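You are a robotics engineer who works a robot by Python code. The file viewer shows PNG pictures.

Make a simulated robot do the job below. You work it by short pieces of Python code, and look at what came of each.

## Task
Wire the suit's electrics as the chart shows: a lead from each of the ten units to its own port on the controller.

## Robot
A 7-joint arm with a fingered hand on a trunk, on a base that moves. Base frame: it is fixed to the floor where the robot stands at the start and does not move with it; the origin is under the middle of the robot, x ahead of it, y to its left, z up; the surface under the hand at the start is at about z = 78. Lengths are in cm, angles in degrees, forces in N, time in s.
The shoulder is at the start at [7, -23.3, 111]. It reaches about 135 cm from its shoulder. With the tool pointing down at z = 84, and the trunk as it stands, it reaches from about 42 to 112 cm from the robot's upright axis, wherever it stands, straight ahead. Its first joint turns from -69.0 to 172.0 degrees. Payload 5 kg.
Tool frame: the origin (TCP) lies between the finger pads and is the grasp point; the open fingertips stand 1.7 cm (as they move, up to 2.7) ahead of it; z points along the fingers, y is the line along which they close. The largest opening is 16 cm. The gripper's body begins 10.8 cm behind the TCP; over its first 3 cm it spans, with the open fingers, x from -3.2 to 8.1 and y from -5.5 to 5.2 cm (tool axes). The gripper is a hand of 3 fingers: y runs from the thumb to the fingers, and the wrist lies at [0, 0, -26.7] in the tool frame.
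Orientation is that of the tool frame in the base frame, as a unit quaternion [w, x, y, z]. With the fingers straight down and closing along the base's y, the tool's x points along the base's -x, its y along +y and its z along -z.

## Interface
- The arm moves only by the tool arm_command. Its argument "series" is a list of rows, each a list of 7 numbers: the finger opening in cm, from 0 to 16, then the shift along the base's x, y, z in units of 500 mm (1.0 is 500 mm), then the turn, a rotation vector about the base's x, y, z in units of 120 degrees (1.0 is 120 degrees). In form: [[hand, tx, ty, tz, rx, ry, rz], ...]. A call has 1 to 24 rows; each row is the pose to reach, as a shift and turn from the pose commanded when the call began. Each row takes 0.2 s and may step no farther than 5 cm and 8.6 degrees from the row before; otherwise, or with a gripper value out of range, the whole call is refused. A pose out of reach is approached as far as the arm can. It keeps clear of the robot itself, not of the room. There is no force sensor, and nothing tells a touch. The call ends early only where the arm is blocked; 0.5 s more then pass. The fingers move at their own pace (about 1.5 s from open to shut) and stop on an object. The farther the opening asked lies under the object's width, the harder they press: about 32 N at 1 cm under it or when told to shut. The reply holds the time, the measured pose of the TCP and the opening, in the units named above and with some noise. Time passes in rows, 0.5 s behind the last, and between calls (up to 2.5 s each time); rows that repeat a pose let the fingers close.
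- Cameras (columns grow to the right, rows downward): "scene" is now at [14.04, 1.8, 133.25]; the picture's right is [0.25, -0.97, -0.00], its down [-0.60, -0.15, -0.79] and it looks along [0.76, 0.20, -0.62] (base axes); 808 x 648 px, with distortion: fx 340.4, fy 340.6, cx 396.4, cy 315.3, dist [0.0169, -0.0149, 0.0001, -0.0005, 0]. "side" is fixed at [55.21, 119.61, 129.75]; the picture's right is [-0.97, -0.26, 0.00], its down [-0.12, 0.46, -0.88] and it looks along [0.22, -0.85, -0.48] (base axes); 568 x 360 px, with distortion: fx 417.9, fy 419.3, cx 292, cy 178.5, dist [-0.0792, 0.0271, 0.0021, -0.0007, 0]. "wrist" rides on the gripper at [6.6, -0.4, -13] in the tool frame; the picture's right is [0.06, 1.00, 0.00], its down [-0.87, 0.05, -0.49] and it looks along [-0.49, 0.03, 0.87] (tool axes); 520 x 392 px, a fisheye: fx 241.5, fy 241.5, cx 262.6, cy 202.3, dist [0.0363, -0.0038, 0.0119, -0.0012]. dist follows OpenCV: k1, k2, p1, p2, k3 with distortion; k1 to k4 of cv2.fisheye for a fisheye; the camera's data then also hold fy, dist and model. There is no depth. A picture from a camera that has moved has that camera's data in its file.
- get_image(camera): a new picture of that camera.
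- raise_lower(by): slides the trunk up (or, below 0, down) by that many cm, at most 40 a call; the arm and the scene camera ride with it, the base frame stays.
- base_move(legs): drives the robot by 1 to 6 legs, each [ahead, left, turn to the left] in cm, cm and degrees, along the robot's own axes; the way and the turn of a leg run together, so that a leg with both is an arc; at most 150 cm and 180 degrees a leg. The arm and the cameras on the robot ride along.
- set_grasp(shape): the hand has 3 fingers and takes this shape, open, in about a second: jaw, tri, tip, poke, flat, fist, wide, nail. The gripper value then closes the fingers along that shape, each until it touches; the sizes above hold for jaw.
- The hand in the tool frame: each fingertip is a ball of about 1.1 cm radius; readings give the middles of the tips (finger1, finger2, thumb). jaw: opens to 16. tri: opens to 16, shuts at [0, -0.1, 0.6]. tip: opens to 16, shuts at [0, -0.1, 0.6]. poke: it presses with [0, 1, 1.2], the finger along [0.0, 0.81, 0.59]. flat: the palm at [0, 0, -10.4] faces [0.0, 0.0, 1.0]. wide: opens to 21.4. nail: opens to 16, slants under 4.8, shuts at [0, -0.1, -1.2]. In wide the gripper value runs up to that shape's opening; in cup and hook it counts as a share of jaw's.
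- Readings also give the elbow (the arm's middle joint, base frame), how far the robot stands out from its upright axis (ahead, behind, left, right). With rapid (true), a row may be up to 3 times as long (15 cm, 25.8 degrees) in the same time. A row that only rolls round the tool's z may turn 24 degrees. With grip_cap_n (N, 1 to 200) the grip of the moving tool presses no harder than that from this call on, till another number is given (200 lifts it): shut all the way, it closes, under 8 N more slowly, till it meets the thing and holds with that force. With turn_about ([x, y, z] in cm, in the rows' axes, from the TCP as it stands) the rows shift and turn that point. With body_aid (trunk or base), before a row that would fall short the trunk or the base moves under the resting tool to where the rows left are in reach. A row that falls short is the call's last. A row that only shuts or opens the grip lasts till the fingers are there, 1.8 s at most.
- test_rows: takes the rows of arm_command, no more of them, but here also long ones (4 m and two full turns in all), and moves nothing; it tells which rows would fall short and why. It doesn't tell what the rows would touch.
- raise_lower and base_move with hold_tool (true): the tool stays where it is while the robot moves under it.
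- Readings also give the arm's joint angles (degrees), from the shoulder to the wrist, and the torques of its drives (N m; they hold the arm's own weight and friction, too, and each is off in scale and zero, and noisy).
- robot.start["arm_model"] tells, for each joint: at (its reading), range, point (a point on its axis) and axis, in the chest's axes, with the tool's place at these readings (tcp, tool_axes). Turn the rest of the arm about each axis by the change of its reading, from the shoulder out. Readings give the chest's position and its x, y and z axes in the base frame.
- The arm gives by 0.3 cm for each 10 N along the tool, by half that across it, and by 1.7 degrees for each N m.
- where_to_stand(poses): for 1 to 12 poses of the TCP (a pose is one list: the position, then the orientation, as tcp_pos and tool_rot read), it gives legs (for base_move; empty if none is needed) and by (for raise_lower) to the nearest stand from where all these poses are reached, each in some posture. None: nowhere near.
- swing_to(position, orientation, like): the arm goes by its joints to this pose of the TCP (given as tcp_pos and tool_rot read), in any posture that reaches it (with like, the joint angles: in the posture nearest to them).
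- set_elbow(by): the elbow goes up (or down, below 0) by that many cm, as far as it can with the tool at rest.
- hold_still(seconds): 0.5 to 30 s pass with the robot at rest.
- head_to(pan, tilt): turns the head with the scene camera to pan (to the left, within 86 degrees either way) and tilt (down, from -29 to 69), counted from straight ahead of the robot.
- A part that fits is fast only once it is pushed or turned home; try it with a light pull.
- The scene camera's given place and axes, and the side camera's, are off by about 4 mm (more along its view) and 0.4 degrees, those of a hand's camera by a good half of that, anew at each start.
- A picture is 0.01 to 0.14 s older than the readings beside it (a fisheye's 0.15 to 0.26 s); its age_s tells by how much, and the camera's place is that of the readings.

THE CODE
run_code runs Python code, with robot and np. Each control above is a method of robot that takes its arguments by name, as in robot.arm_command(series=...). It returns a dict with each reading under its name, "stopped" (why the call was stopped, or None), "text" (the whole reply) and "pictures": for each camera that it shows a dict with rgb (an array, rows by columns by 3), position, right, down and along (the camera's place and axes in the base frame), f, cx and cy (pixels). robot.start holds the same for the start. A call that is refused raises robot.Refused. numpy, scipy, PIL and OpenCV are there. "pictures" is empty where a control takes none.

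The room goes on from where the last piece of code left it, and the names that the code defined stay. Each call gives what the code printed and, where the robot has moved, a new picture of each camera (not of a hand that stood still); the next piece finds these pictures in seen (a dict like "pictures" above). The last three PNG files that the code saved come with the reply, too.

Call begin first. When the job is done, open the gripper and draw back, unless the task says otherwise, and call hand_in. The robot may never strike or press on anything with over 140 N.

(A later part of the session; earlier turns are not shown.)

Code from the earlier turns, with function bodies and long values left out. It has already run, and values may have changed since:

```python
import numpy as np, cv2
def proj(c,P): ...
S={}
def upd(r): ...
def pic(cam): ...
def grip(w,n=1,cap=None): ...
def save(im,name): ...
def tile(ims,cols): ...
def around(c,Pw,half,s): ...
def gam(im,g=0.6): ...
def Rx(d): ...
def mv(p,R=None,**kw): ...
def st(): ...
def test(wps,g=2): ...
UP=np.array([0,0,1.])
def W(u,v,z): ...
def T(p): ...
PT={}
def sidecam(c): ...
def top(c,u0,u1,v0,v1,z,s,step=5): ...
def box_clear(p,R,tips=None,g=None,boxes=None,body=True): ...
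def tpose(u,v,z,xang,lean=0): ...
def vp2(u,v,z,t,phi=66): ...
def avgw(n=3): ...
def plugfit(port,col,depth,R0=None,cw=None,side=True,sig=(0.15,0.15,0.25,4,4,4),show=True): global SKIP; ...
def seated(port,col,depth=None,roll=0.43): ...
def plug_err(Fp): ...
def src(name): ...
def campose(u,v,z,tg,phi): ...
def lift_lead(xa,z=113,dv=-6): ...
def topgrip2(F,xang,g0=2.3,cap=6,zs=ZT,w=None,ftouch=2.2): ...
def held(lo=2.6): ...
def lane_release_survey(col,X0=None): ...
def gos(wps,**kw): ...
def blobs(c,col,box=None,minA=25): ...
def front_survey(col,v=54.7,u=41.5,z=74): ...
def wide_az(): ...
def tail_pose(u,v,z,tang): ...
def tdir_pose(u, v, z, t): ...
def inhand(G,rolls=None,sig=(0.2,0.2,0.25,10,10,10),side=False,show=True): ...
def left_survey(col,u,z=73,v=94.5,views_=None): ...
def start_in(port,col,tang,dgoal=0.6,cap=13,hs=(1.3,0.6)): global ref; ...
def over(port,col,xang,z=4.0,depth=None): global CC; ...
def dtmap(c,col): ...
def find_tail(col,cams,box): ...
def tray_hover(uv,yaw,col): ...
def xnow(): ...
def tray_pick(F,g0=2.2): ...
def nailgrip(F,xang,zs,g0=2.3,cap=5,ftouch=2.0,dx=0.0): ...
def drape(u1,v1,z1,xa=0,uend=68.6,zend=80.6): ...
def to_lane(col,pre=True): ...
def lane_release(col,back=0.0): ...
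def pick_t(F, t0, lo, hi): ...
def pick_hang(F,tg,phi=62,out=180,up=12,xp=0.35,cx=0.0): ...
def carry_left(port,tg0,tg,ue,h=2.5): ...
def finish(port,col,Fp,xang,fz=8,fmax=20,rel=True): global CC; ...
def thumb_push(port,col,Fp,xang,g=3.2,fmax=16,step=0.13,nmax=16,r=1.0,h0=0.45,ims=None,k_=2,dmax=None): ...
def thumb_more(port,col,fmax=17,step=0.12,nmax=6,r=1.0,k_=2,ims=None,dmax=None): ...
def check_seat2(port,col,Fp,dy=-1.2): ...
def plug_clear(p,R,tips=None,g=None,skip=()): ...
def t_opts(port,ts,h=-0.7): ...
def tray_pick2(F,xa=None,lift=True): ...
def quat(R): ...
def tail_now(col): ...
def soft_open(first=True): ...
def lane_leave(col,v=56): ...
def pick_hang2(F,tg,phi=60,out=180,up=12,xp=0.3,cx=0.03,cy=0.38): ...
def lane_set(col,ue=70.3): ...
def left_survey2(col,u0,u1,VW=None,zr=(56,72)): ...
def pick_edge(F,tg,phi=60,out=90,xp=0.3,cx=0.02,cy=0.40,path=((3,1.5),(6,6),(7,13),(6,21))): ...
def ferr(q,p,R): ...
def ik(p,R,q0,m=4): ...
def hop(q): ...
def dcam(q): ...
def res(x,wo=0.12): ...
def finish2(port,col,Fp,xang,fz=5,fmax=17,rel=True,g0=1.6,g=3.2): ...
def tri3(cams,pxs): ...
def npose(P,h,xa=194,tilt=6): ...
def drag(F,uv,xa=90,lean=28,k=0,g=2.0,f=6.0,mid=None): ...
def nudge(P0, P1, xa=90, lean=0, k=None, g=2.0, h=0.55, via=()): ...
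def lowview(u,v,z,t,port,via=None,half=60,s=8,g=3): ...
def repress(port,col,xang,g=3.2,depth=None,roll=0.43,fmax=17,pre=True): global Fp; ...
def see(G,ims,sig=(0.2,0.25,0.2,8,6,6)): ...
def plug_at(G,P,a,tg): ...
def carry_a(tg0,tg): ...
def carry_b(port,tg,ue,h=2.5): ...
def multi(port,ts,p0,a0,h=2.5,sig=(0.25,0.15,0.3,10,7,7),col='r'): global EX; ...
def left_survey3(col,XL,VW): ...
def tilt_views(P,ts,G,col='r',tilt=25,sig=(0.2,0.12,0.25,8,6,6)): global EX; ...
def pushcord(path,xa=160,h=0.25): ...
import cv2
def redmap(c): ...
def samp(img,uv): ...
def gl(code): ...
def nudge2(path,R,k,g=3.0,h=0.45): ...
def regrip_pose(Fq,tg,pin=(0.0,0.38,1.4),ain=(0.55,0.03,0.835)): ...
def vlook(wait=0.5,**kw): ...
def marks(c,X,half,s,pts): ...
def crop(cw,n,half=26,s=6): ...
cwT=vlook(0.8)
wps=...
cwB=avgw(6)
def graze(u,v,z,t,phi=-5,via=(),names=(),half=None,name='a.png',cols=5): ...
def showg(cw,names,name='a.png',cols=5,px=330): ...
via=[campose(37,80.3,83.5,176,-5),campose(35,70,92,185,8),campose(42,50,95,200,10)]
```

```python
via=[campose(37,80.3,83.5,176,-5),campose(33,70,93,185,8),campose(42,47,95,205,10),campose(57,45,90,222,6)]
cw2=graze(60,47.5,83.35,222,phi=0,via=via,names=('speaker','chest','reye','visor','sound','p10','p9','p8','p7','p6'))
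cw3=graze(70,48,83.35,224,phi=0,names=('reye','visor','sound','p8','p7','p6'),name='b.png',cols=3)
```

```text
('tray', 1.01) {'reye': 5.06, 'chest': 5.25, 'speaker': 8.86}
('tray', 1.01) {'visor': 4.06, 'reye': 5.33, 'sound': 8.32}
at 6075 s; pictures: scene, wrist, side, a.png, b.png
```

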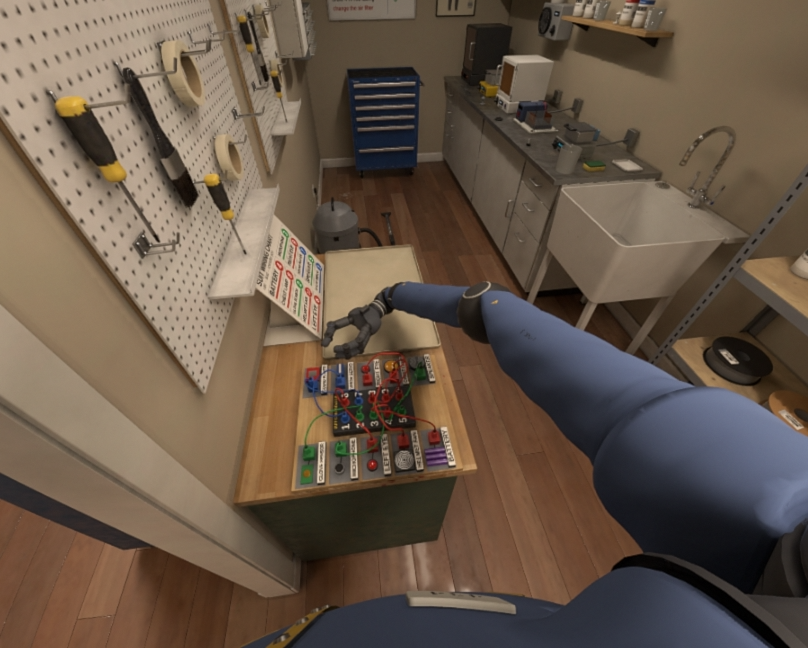

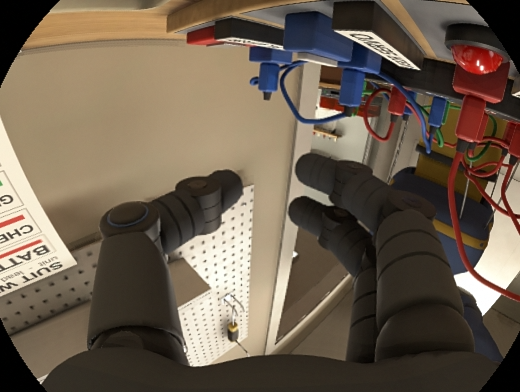

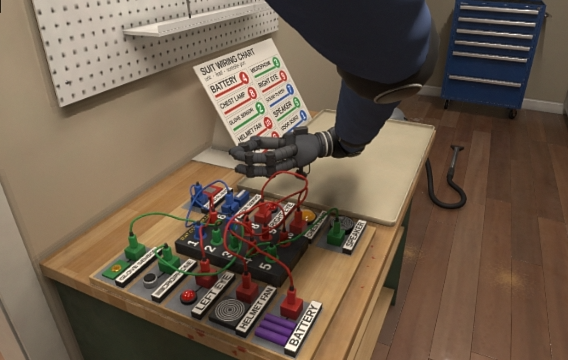

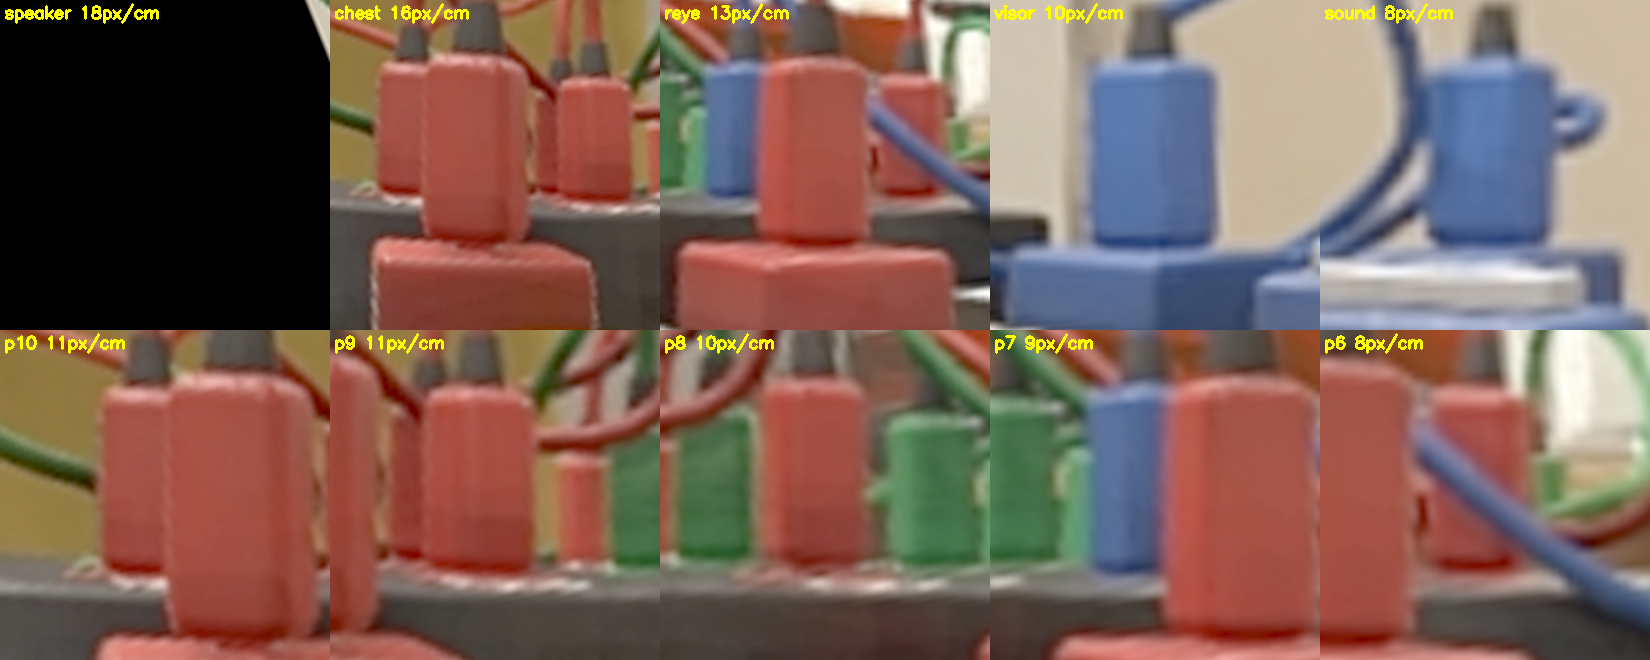

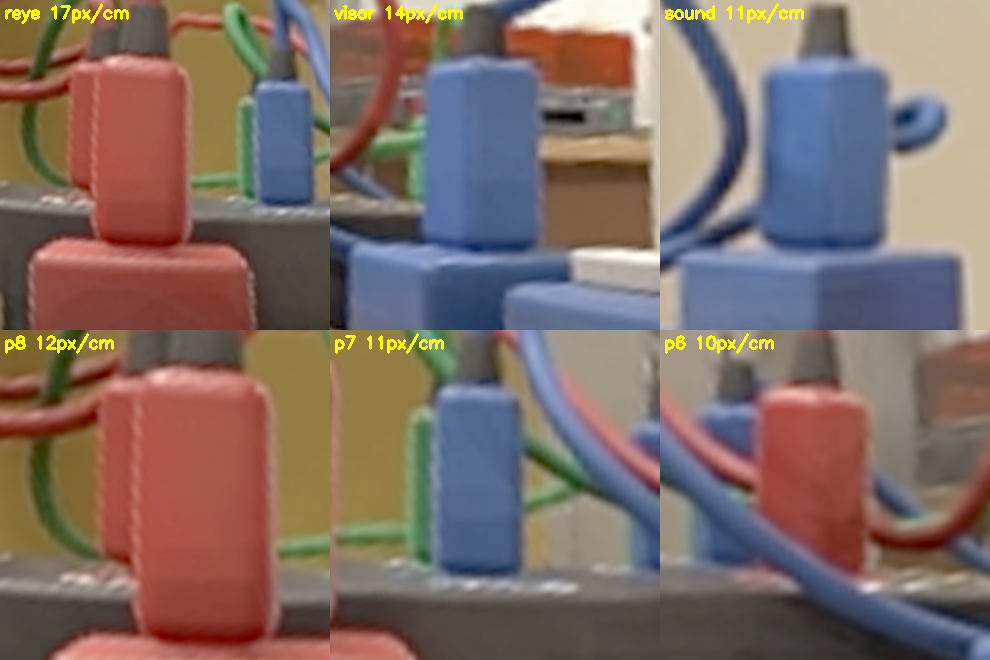

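```python
cw4=graze(61.5,50,83.2,228,phi=0,via=[campose(65,47.5,83.35,224,0),campose(61,47.5,83.35,226,0)],names=('p9','p8','p7','chest','reye'))
X=W(*PT['p8'])+UP*1.2; save(gam(around(cw4,X,70,10),0.6)[::-1,::-1][300:1100],'b.png')
```

```text
('tray', 0.86) {'reye': 2.72, 'chest': 3.22, 'visor': 7.66}
at 6083 s; pictures: scene, wrist, side, a.png, b.png
```

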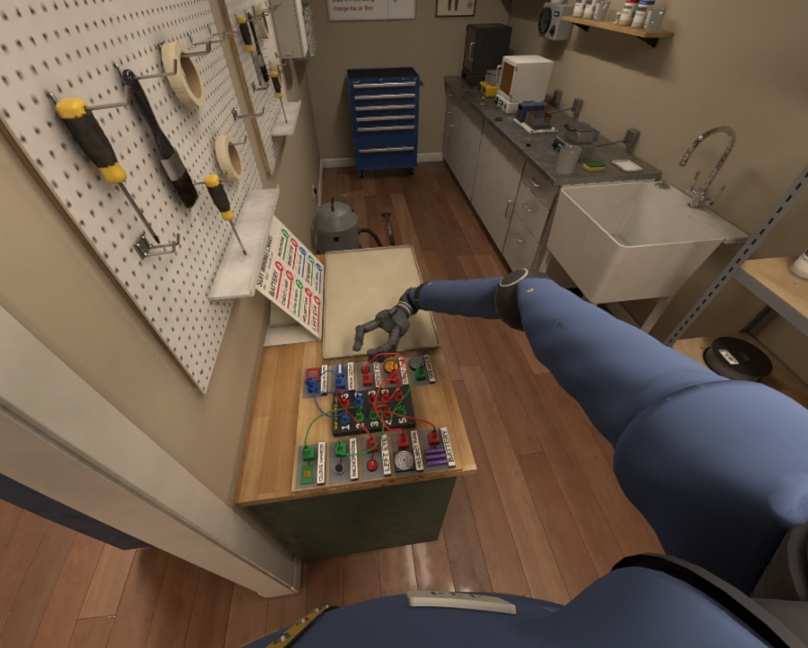

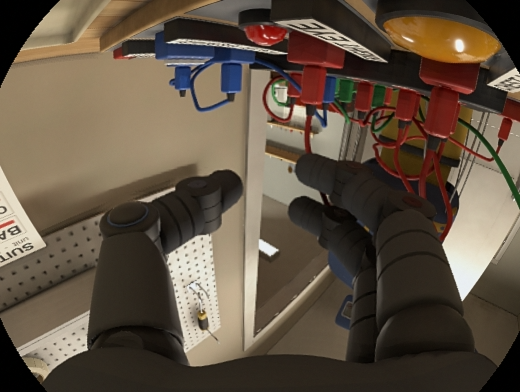

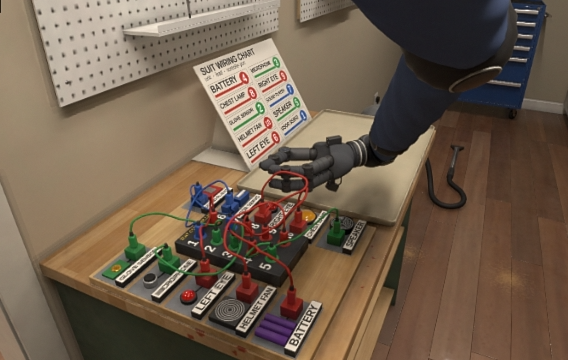

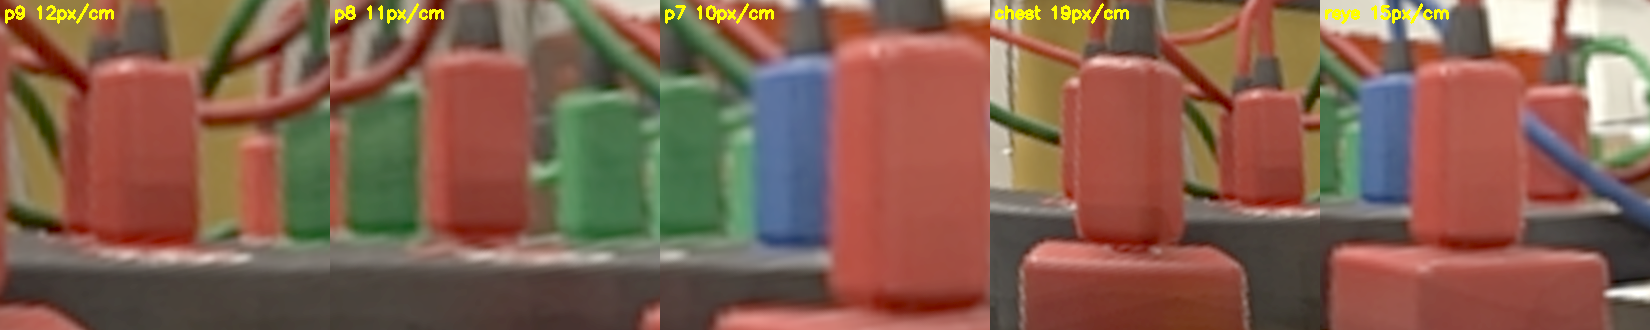

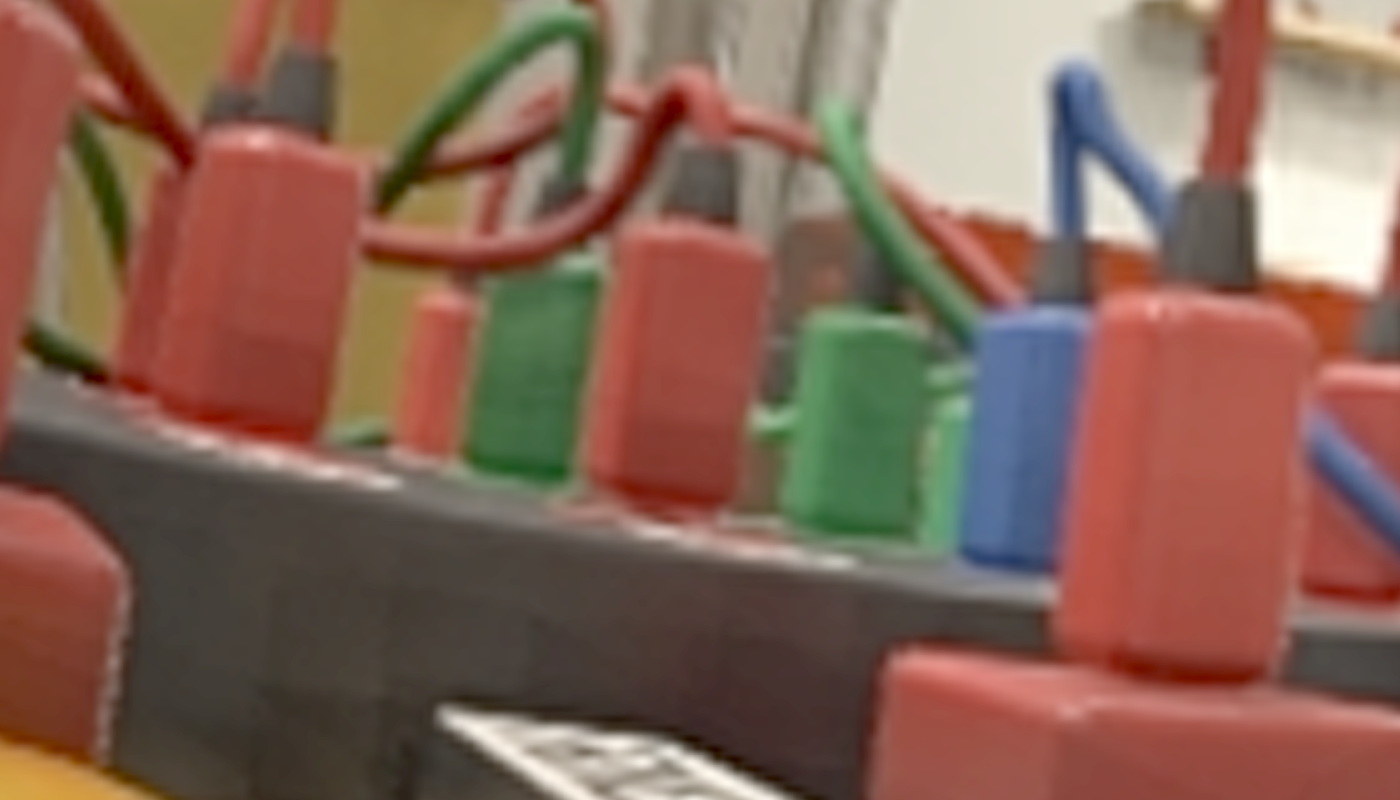

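```python
gos([campose(58,46,84,226,0),campose(55,44,93,220,8),vp2(58,55,103,210,50),tpose(66,68,101,205)],g=5,step=1.8,astep=4); cwT=vlook(0.8)
for port in ('p8','chest'):
    u,v,z=PT[port]
    for g in (3.2,6):
        row=[]
        for xa in range(120,301,20):
            R=tpose(0,0,0,xa)[1]; p=W(u,v,z+4.2)-R@np.array([0,-1.15-g/2,0.55]); pl={k:x for k,x in plug_clear(p,R,g=g).items() if k!=port}; k=min(pl,key=pl.get); row.append((xa,k,pl[k]))
        print(port,g,row)
save(top(cwT,55,83,58,86,86,30),'a.png')
```

```text
Traceback (most recent call last):
  File "code540", line 1, in <module>
    gos([campose(58,46,84,226,0),campose(55,44,93,220,8),vp2(58,55,103,210,50),tpose(66,68,101,205)],g=5,step=1.8,astep=4); cwT=vlook(0.8)
    ~~~^^^^^^^^^^^^^^^^^^^^^^^^^^^^^^^^^^^^^^^^^^^^^^^^^^^^^^^^^^^^^^^^^^^^^^^^^^^^^^^^^^^^^^^^^^^^^^^^^^^^^^^^^^^^^^^^^^^
  File "code237", line 2, in gos
    for wp in wps: go([wp],**kw)
                   ~~^^^^^^^^^^^
RuntimeError: unreachable: would fall short: row 1 (row 1: joint 6 at its end (1 is at the shoulder); short by 0.9 cm and 0.0 degrees; the last pose is in reach with the trunk moved by -5.0 cm; with body_aid the robot looks for a place from which the rows are in reach)
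fingertips at the last pose, as now bent (base frame): [[73.5, 46.3, 89.1], [73.6, 46.3
at 6083 s; pictures: scene, wrist, side
```

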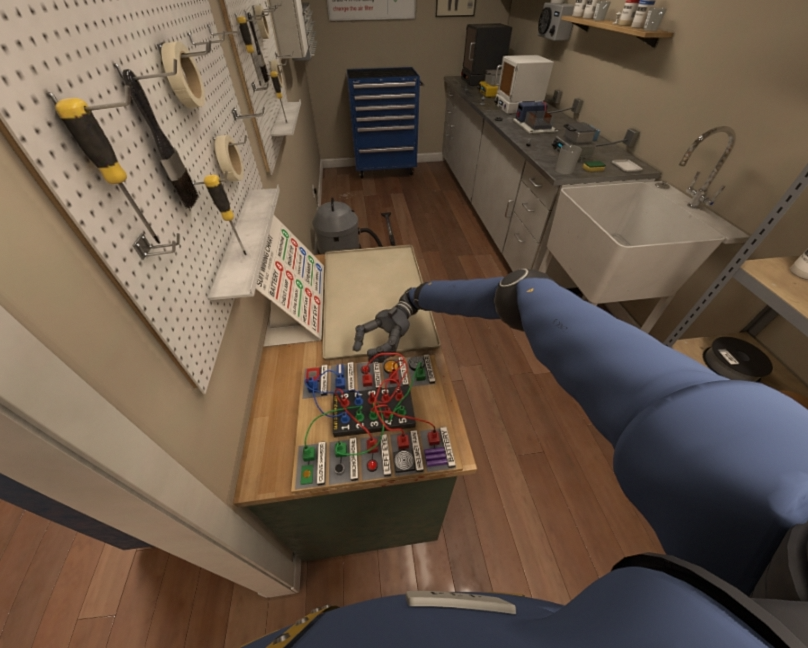

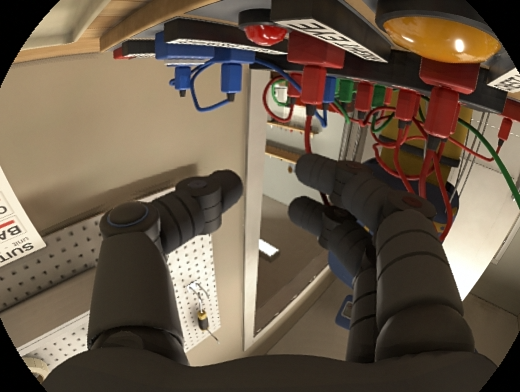

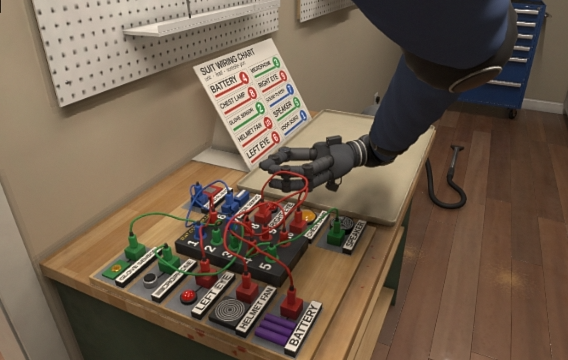

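```python
wps=[campose(59,46.5,84,220,1),campose(56,44,93,214,10),vp2(60,53,104,208,50),tpose(66,68,102,205)]
tx=test(wps,g=3); print(tx[:60]); assert tx.startswith('every')
gos(wps,g=3,step=1.8,astep=4); grip(7,1); cwT=vlook(0.8)
for port in ('p8','chest'):
    u,v,z=PT[port]
    for g in (3.2,6):
        row=[]
        for xa in range(120,301,20):
            R=tpose(0,0,0,xa)[1]; p=W(u,v,z+4.2)-R@np.array([0,-1.15-g/2,0.55]); pl={k:x for k,x in plug_clear(p,R,g=g).items() if k!=port}; k=min(pl,key=pl.get); row.append((xa,k,pl[k]))
        print(port,g,row)
save(top(cwT,55,83,58,86,86,30),'a.png')
```

```text
every row is in reach
fingertips at the last pose, as now be
p8 3.2 [(120, 'p2', -0.05), (140, 'p2', 0.48), (160, 'p2', -0.11), (180, 'p3', 0.49), (200, 'p4', -0.11), (220, 'p4', 0.43), (240, 'p4', -0.01), (260, 'p9', 0.71), (280, 'p9', 0.69), (300, 'p9', 0.97)]
p8 6 [(120, 'p1', 0.38), (140, 'p1', 0.3), (160, 'p2', 1.23), (180, 'p7', 2.17), (200, 'p4', 1.19), (220, 'p5', 0.24), (240, 'p5', 0.32), (260, 'p10', -0.06), (280, 'p10', -0.07), (300, 'chest', 1.29)]
chest 3.2 [(120, 'reye', 1.71), (140, 'p9', 1.01), (160, 'p10', 0.87), (180, 'p10', 0.86), (200, 'p10', 0.55), (220, 'p10', 1.59), (240, 'speaker', 1.66), (260, 'speaker', 1.13), (280, 'speaker', 1.11), (300, 'speaker', 1.71)]
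chest 6 [(120, 'p8', 0.84), (140, 'p9', -0.27), (160, 'p9', -0.17), (180, 'p10', -0.11), (200, 'p10', -0.19), (220, 'p10', 2.04), (240, 'speaker', 1.51), (260, 'speaker', -0.15), (280, 'speaker', -0.15), (300, 'speaker', 1.62)]
at 6092 s; pictures: scene, wrist, side, a.png
```

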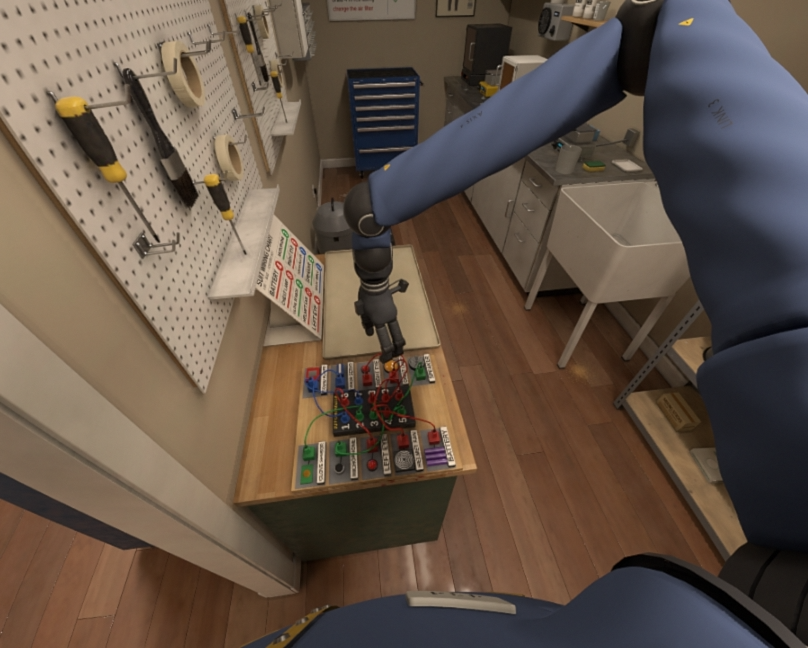

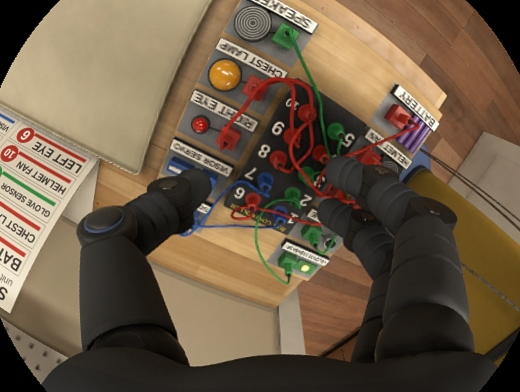

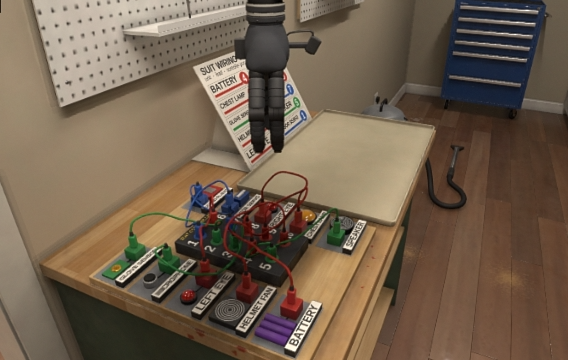

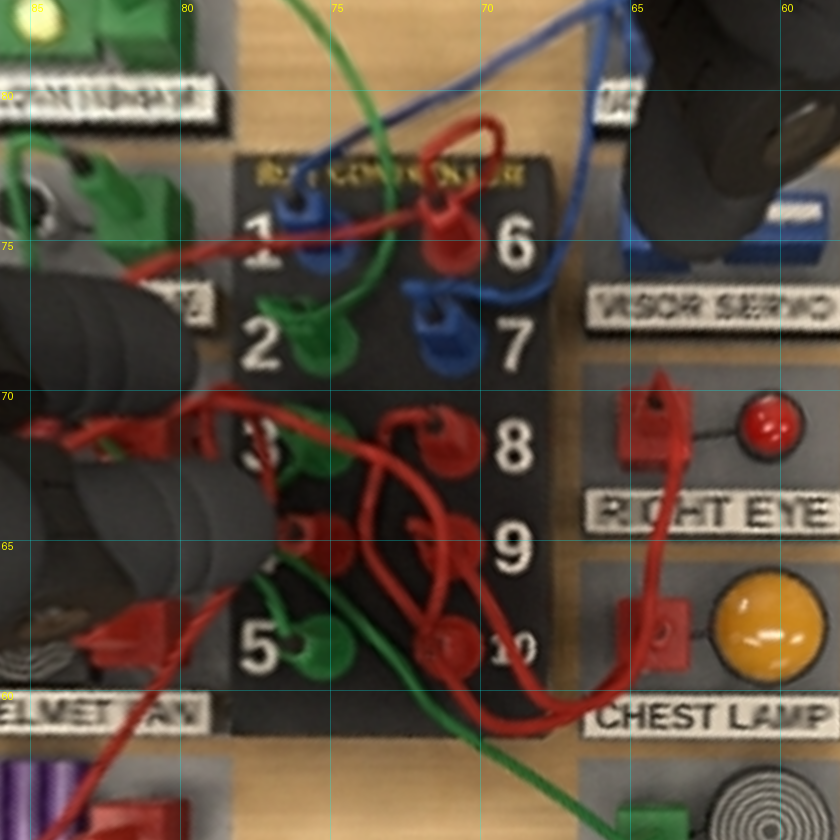

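```python
showg(cw4,('chest','reye'),'c.png',cols=2,px=700)
u,v,z=PT['p8']; R=tpose(0,0,0,0)[1]; p=W(u,v,z+4.2)-R@np.array([0,-6.15,0.55]); print(plug_clear(p,R,g=10),box_clear(p,R,g=10))
wps=[tpose(66,66,104,140),tpose(67,66,104,70),(p+UP*16,R),(p,R)]; print(test(wps,g=10)[:200])
```

```text
{'p8': -0.2, 'p7': 2.17, 'p9': 2.31} {'table': 7.59, 'tray': 8.39, 'board': 6.04, 'ctl': 3.09, 'left': 9.81, 'right': 3.54, 'wall': 24.72, 'shelf': 14.94, 'panel': 16.75, 'chart': 18.03, 'shelves': 25.59, 'jamb': 32.66}
would fall short: row 4 (row 4: joint 3, 7 at its end (1 is at the shoulder); short by 16.2 cm and 1.0 degrees; another posture of the arm reaches the last pose; with body_aid the robot looks for a pl
at 6092 s; pictures: scene, wrist, side, c.png
```

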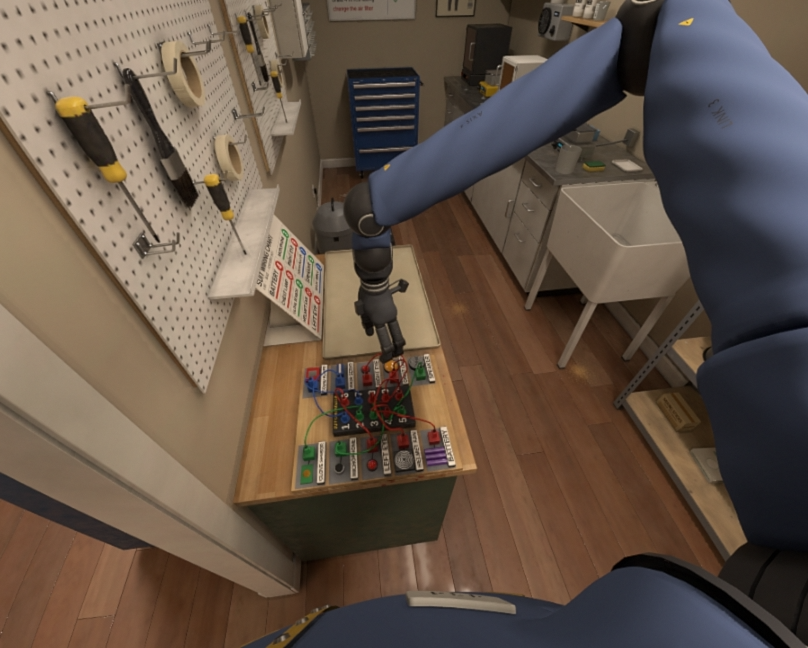

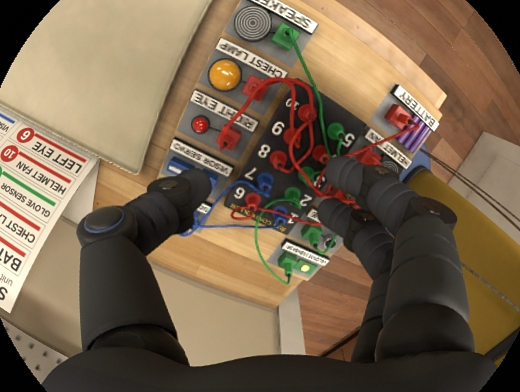

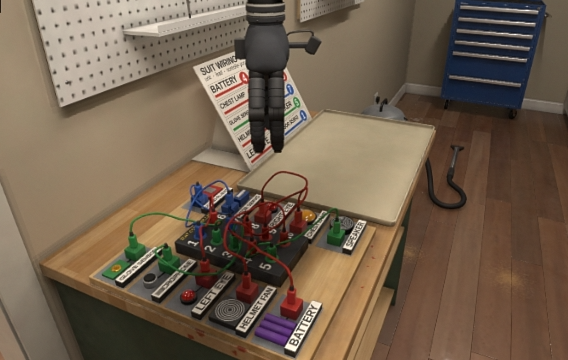

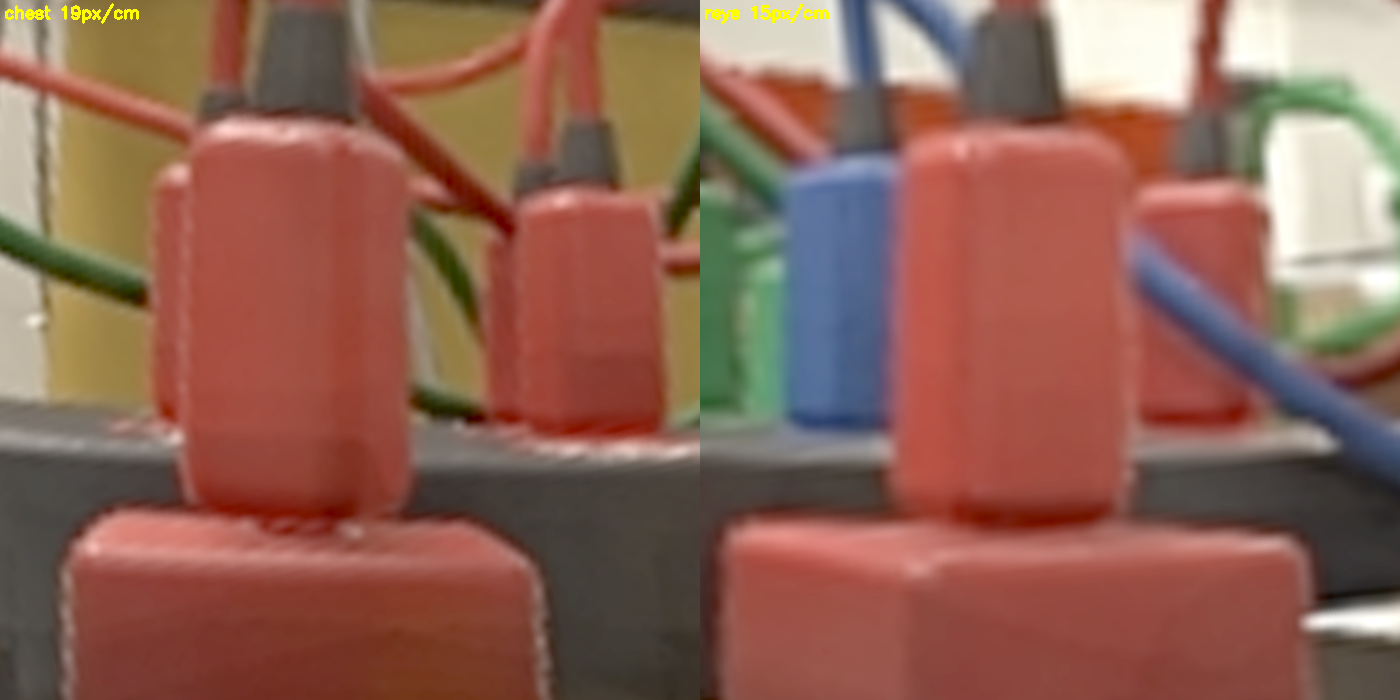

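```python
st()
u,v,z=PT['p8']
for xa,mid in ((0,(140,70)),(10,(140,70)),(25,(140,70)),(340,(260,300)),(315,(260,290)),(180,(190,185))):
    g=10 if xa!=180 else 6
    R=tpose(0,0,0,xa)[1]; p=W(u,v,z+4.2)-R@np.array([0,-1.15-g/2,0.55])
    wps=[tpose(66,62,104,mid[0]),tpose(67,62,104,mid[1]),(p+UP*16,R),(p+UP*8,R),(p,R)]; print(xa,plug_clear(p,R,g=g),test(wps,g=g)[:130].replace('\n',' '))
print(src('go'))
```

```text
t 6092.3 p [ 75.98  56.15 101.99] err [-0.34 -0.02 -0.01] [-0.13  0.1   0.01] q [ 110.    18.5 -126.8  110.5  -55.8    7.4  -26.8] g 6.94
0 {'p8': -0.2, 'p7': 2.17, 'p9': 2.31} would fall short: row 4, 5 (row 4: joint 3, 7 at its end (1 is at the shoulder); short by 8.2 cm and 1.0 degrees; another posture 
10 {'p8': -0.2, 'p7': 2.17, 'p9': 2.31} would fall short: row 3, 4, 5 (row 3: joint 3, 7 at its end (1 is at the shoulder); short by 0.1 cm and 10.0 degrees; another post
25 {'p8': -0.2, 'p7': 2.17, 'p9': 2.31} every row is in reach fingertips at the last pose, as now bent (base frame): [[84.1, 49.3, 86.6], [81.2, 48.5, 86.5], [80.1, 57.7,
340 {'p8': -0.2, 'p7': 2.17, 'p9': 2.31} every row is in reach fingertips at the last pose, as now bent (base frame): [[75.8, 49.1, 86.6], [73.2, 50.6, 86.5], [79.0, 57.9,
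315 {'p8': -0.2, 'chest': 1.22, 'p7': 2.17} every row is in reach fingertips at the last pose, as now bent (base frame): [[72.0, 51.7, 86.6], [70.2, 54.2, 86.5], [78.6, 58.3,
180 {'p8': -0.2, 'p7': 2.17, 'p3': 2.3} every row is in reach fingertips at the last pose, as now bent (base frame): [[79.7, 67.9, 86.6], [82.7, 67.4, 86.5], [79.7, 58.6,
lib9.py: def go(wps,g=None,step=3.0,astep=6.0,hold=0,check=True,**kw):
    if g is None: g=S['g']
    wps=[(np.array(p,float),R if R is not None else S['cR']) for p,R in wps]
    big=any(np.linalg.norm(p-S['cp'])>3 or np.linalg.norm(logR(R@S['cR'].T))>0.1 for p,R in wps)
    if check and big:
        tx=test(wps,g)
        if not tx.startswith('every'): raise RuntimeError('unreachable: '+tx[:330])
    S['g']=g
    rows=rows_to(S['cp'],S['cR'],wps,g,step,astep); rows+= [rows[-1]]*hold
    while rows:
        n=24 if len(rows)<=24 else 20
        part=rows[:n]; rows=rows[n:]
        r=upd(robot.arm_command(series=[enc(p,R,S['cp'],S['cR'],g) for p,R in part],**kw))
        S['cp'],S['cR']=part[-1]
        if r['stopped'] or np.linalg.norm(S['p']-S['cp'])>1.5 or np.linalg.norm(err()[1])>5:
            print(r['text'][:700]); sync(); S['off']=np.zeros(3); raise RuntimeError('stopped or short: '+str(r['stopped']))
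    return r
at 6092 s; pictures: scene, wrist, side
```

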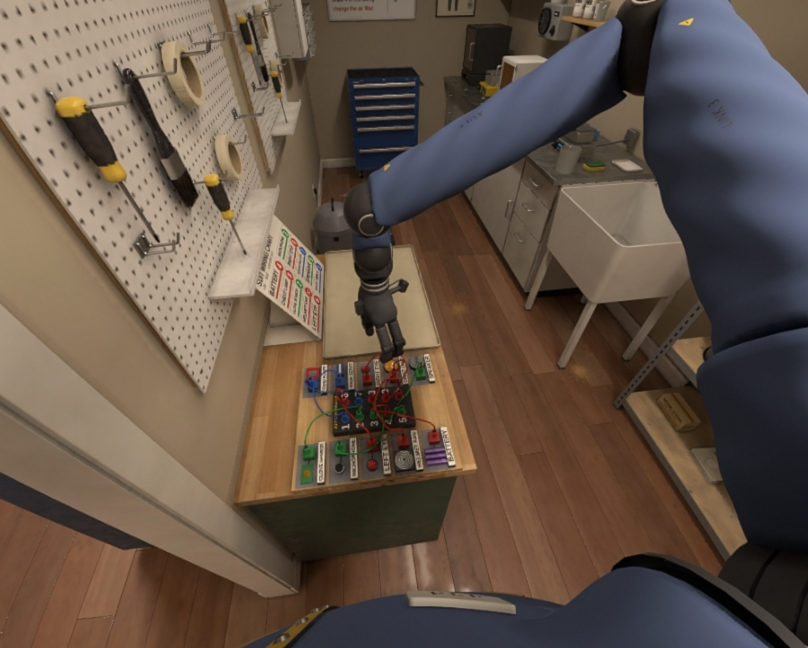

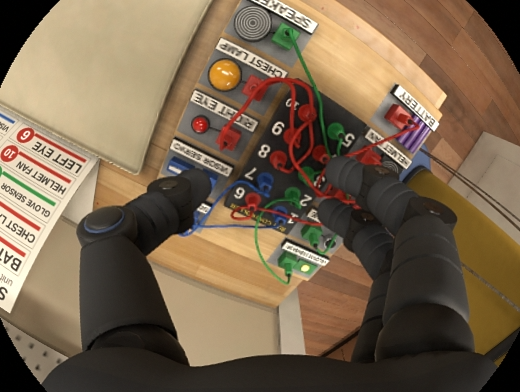

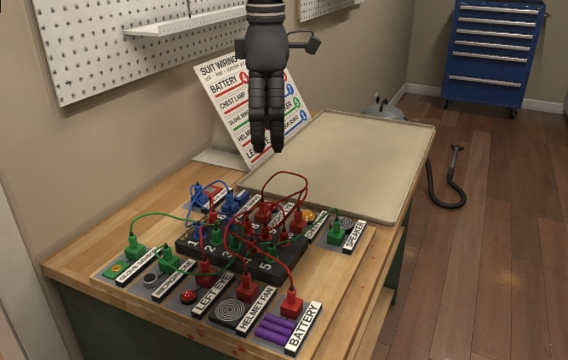

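```python
u,v,z=PT['p8']; R=tpose(0,0,0,340)[1]; p=W(u,v,z+4.2)-R@np.array([0,-6.15,0.55])
gos([tpose(66,64,104,260),tpose(67,65,104,300),(p+UP*14,R)],g=10,step=1.8,astep=5)
S['off']=np.zeros(3); Fp=seated('p8','r',0.8,0.43); Fp['depth']=0.8
mv(p+UP*4+R[:,1]*-0.5,R,step=1.0); cw=vlook(); S['off']=S['cp']-S['vp']; print(cw['nl'],T(S['off']),S['tips'])
save(tile([gam(around(cw,W(u,v,z+2),70,4),0.7),gam(around(sidecam(pic('side')),W(u,v,z+4),56,5),0.7)],2),'a.png')
```

```text
42 [-0.15  0.23 -0.04] [[ 1.48  6.03  0.67]
 [-1.48  6.18  0.68]
 [-0.01 -6.17  0.6 ]]
at 6102 s; pictures: scene, wrist, side, a.png
```

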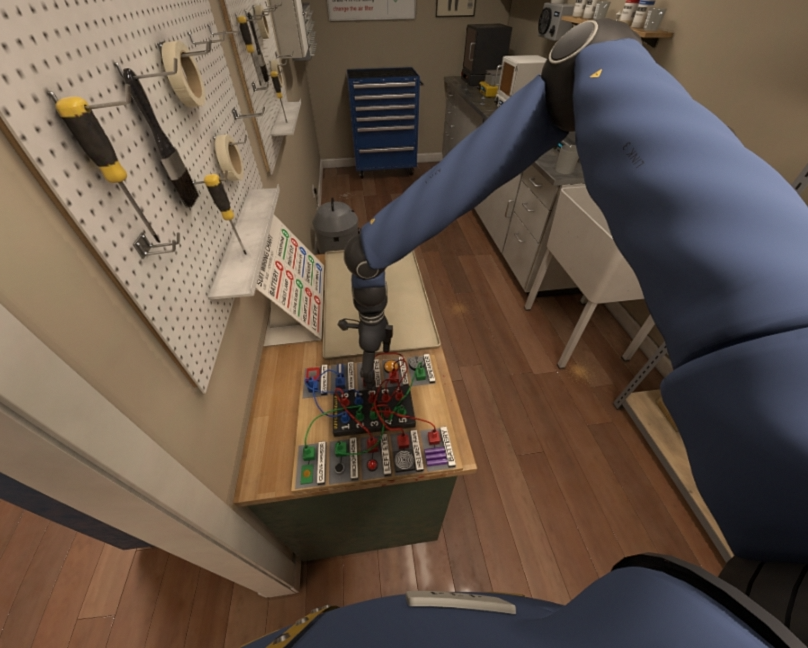

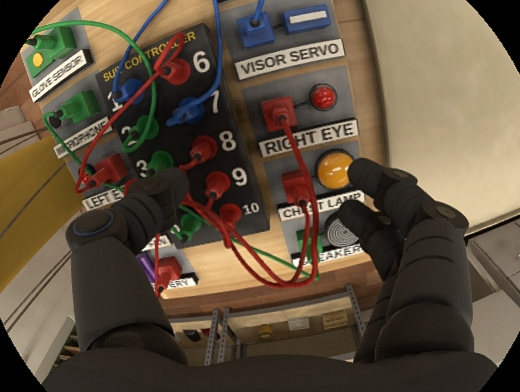

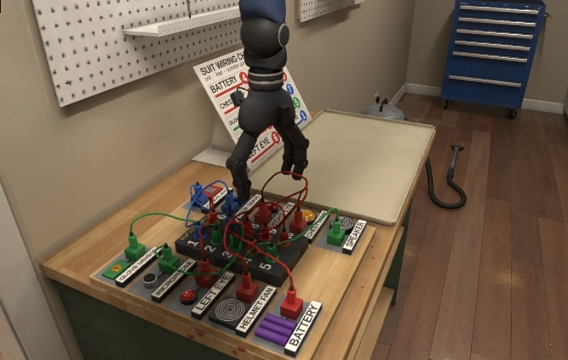

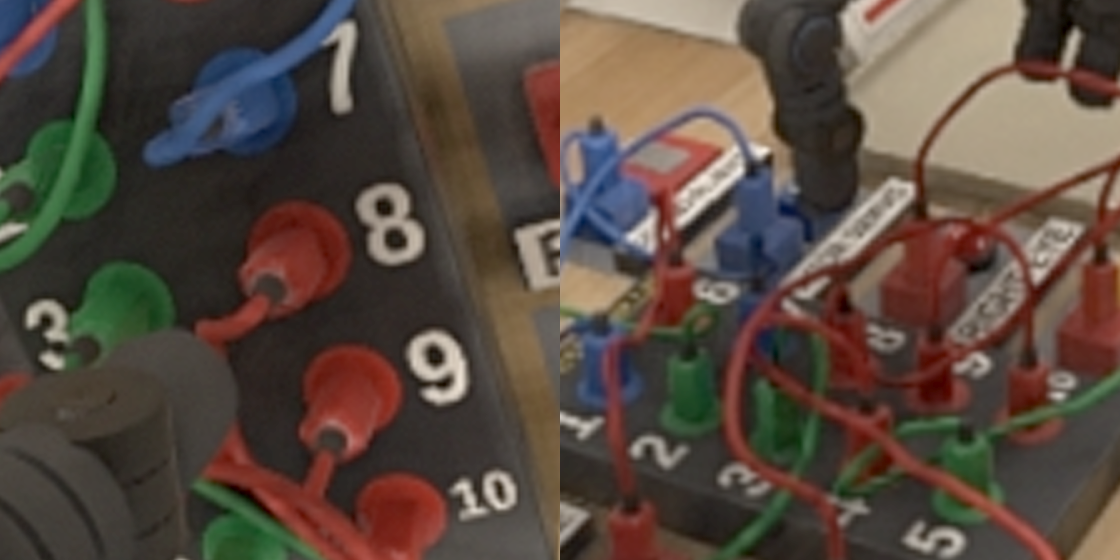

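```python
ims=[]; log=thumb_push('p8','r',Fp,340,g=10,fmax=17,nmax=16,ims=ims,h0=0.45)
mv(S['cp']+UP*2.2,step=0.6); cw=vlook()
out=[plugfit('p8','r',0.85,R0=Fp['R']@Rx(ro),cw=cw,sig=(0.1,0.1,0.2,10,4,4),side=False) for ro in (0,30,60)]
save(tile(ims+[gam(around(cw,W(*PT['p8'])+UP*2,27,4),0.7)],6),'a.png')
```

```text
d 0.41 F 1.5 [ 0.01 -0.02] [ 0.03 -6.16  0.6 ]
  d 0.49 F 1.1 [-0.02 -0.02] [-0.02 -6.14  0.57]
  d 0.54 F 3.2 [-0.07 -0.  ] [-0.02 -6.14  0.57]
  d 0.64 F 4.3 [-0.02  0.  ] [-0.02 -6.14  0.57]
  d 0.71 F 4.9 [0.07 0.03] [-0.02 -6.14  0.57]
  d 0.81 F 5.7 [0.01 0.07] [-0.02 -6.14  0.57]
  d 0.87 F 6.6 [-0.07  0.  ] [-0.02 -6.14  0.57]
  d 0.93 F 7.3 [-0.03  0.02] [-0.02 -6.14  0.57]
  d 0.93 F 6.3 [0.04 0.1 ] [-0.02 -6.3   0.56]
  d 0.97 F 6.5 [0.04 0.07] [-0.02 -6.3   0.56]
  d 0.99 F 9.5 [-0.    0.02] [ 0.01 -6.27  0.56]
  d 1.02 F 10.9 [ 0.01 -0.01] [ 0.01 -6.27  0.56]
  d 1.03 F 11.7 [0.04 0.03] [ 0.01 -6.27  0.56]
  d 1.02 F 15.3 [0.05 0.04] [ 0.01 -6.33  0.52]
  d 0.99 F 16.3 [-0.   -0.08] [-0.01 -6.19  0.51]
  d 1.08 F 16.0 [-0.04 -0.07] [-0.02 -6.13  0.51]
  depth 0.96 axis [ 0.02  0.05 -1.  ] n [ 1.   -0.09  0.01] [87] sdz 0.09
  depth 0.96 axis [ 0.01  0.06 -1.  ] n [ 0.99 -0.15  0.  ] [80] sdz 0.10
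  depth 0.97 axis [ 0.02  0.05 -1.  ] n [ 0.01 -1.   -0.05] [86] sdz 0.09
at 6126 s; pictures: scene, wrist, side, a.png
```

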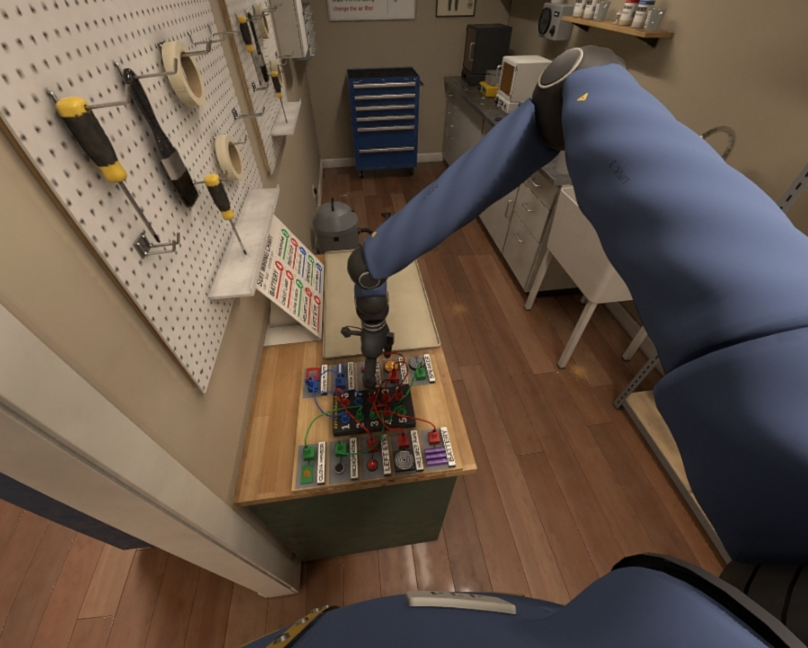

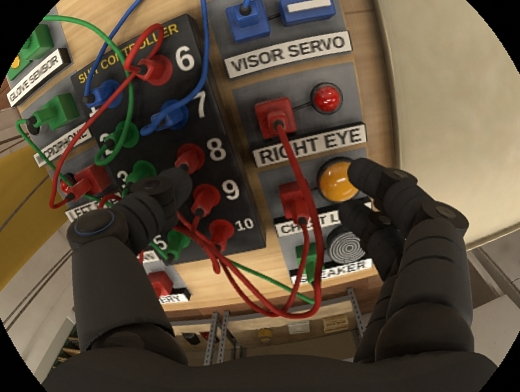

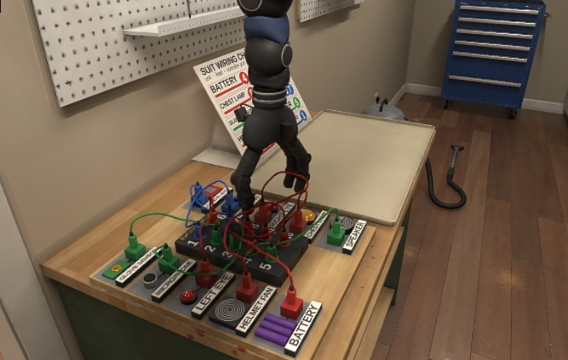

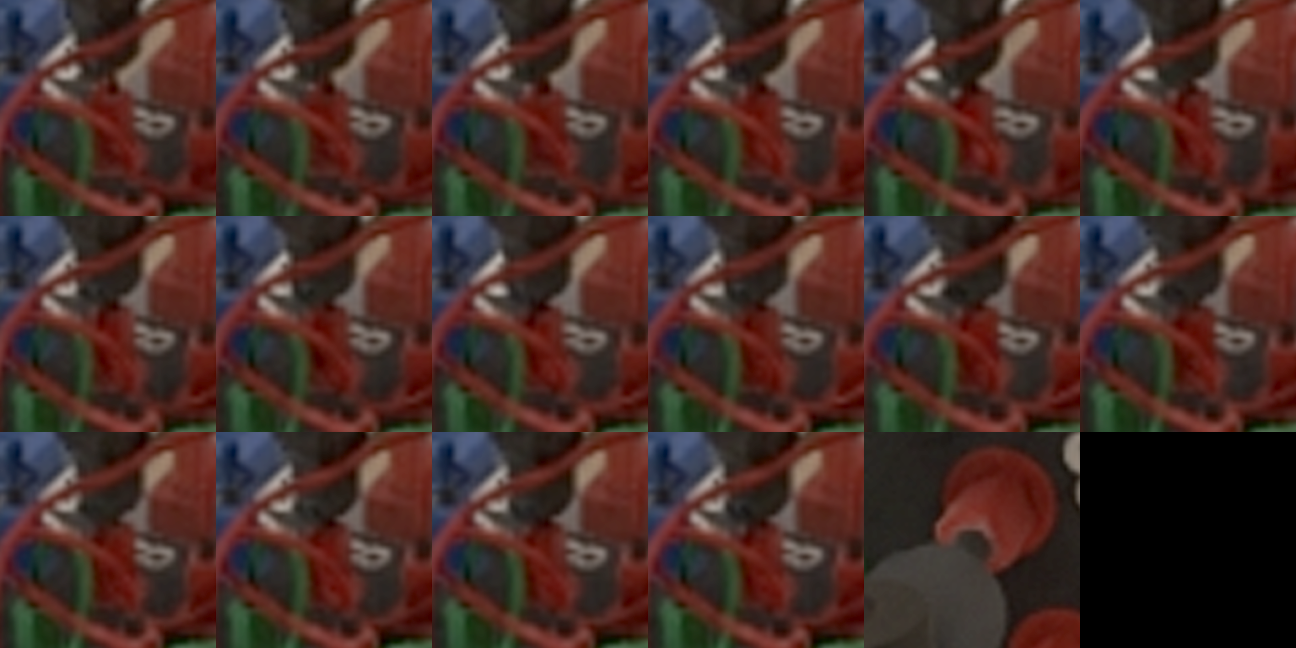

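```python
upd(robot.hold_still(seconds=0.5)); st(); print(T(S['cp']),S['g'])
mv(S['cp']+UP*12,step=1.2)
u,v,z=PT['chest']
for xa in (300,315,330,340):
    for g in (3.2,5):
        R=tpose(0,0,0,xa)[1]; p=W(u,v,z+4.2)-R@np.array([0,-1.15-g/2,0.55])
        print(xa,g,plug_clear(p,R,g=g),min(box_clear(p,R,g=g).values()),test([(p+UP*14,R),(p,R)],g=g)[:40].replace('\n',' '))
```

```text
t 6126.9 p [76.54 53.76 88.02] err [-0.23 -0.24 -0.08] [ 0.22 -0.06  0.21] q [ 102.3   11.6 -136.8  101.3  -44.6    4.  -164. ] g 10.0
[66.8  65.93 88.1 ] 10
300 3.2 {'chest': -0.2, 'speaker': 1.71, 'p10': 5.8} 3.09 every row is in reach fingertips at the 
300 5 {'chest': -0.2, 'speaker': 1.37, 'p10': 5.8} 3.09 every row is in reach fingertips at the 
315 3.2 {'chest': -0.2, 'speaker': 2.77, 'p10': 5.77} 3.09 every row is in reach fingertips at the 
315 5 {'chest': -0.2, 'speaker': 3.02, 'p10': 5.77} 3.09 every row is in reach fingertips at the 
330 3.2 {'chest': -0.2, 'speaker': 4.1, 'p10': 5.69} 3.09 every row is in reach fingertips at the 
330 5 {'chest': -0.2, 'speaker': 4.77, 'p10': 5.69} 3.09 every row is in reach fingertips at the 
340 3.2 {'chest': -0.2, 'speaker': 5.02, 'p10': 5.64} 3.09 every row is in reach fingertips at the 
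340 5 {'chest': -0.2, 'p10': 5.64, 'speaker': 5.91} 3.09 every row is in reach fingertips at the
at 6129 s; pictures: scene, wrist, side
```

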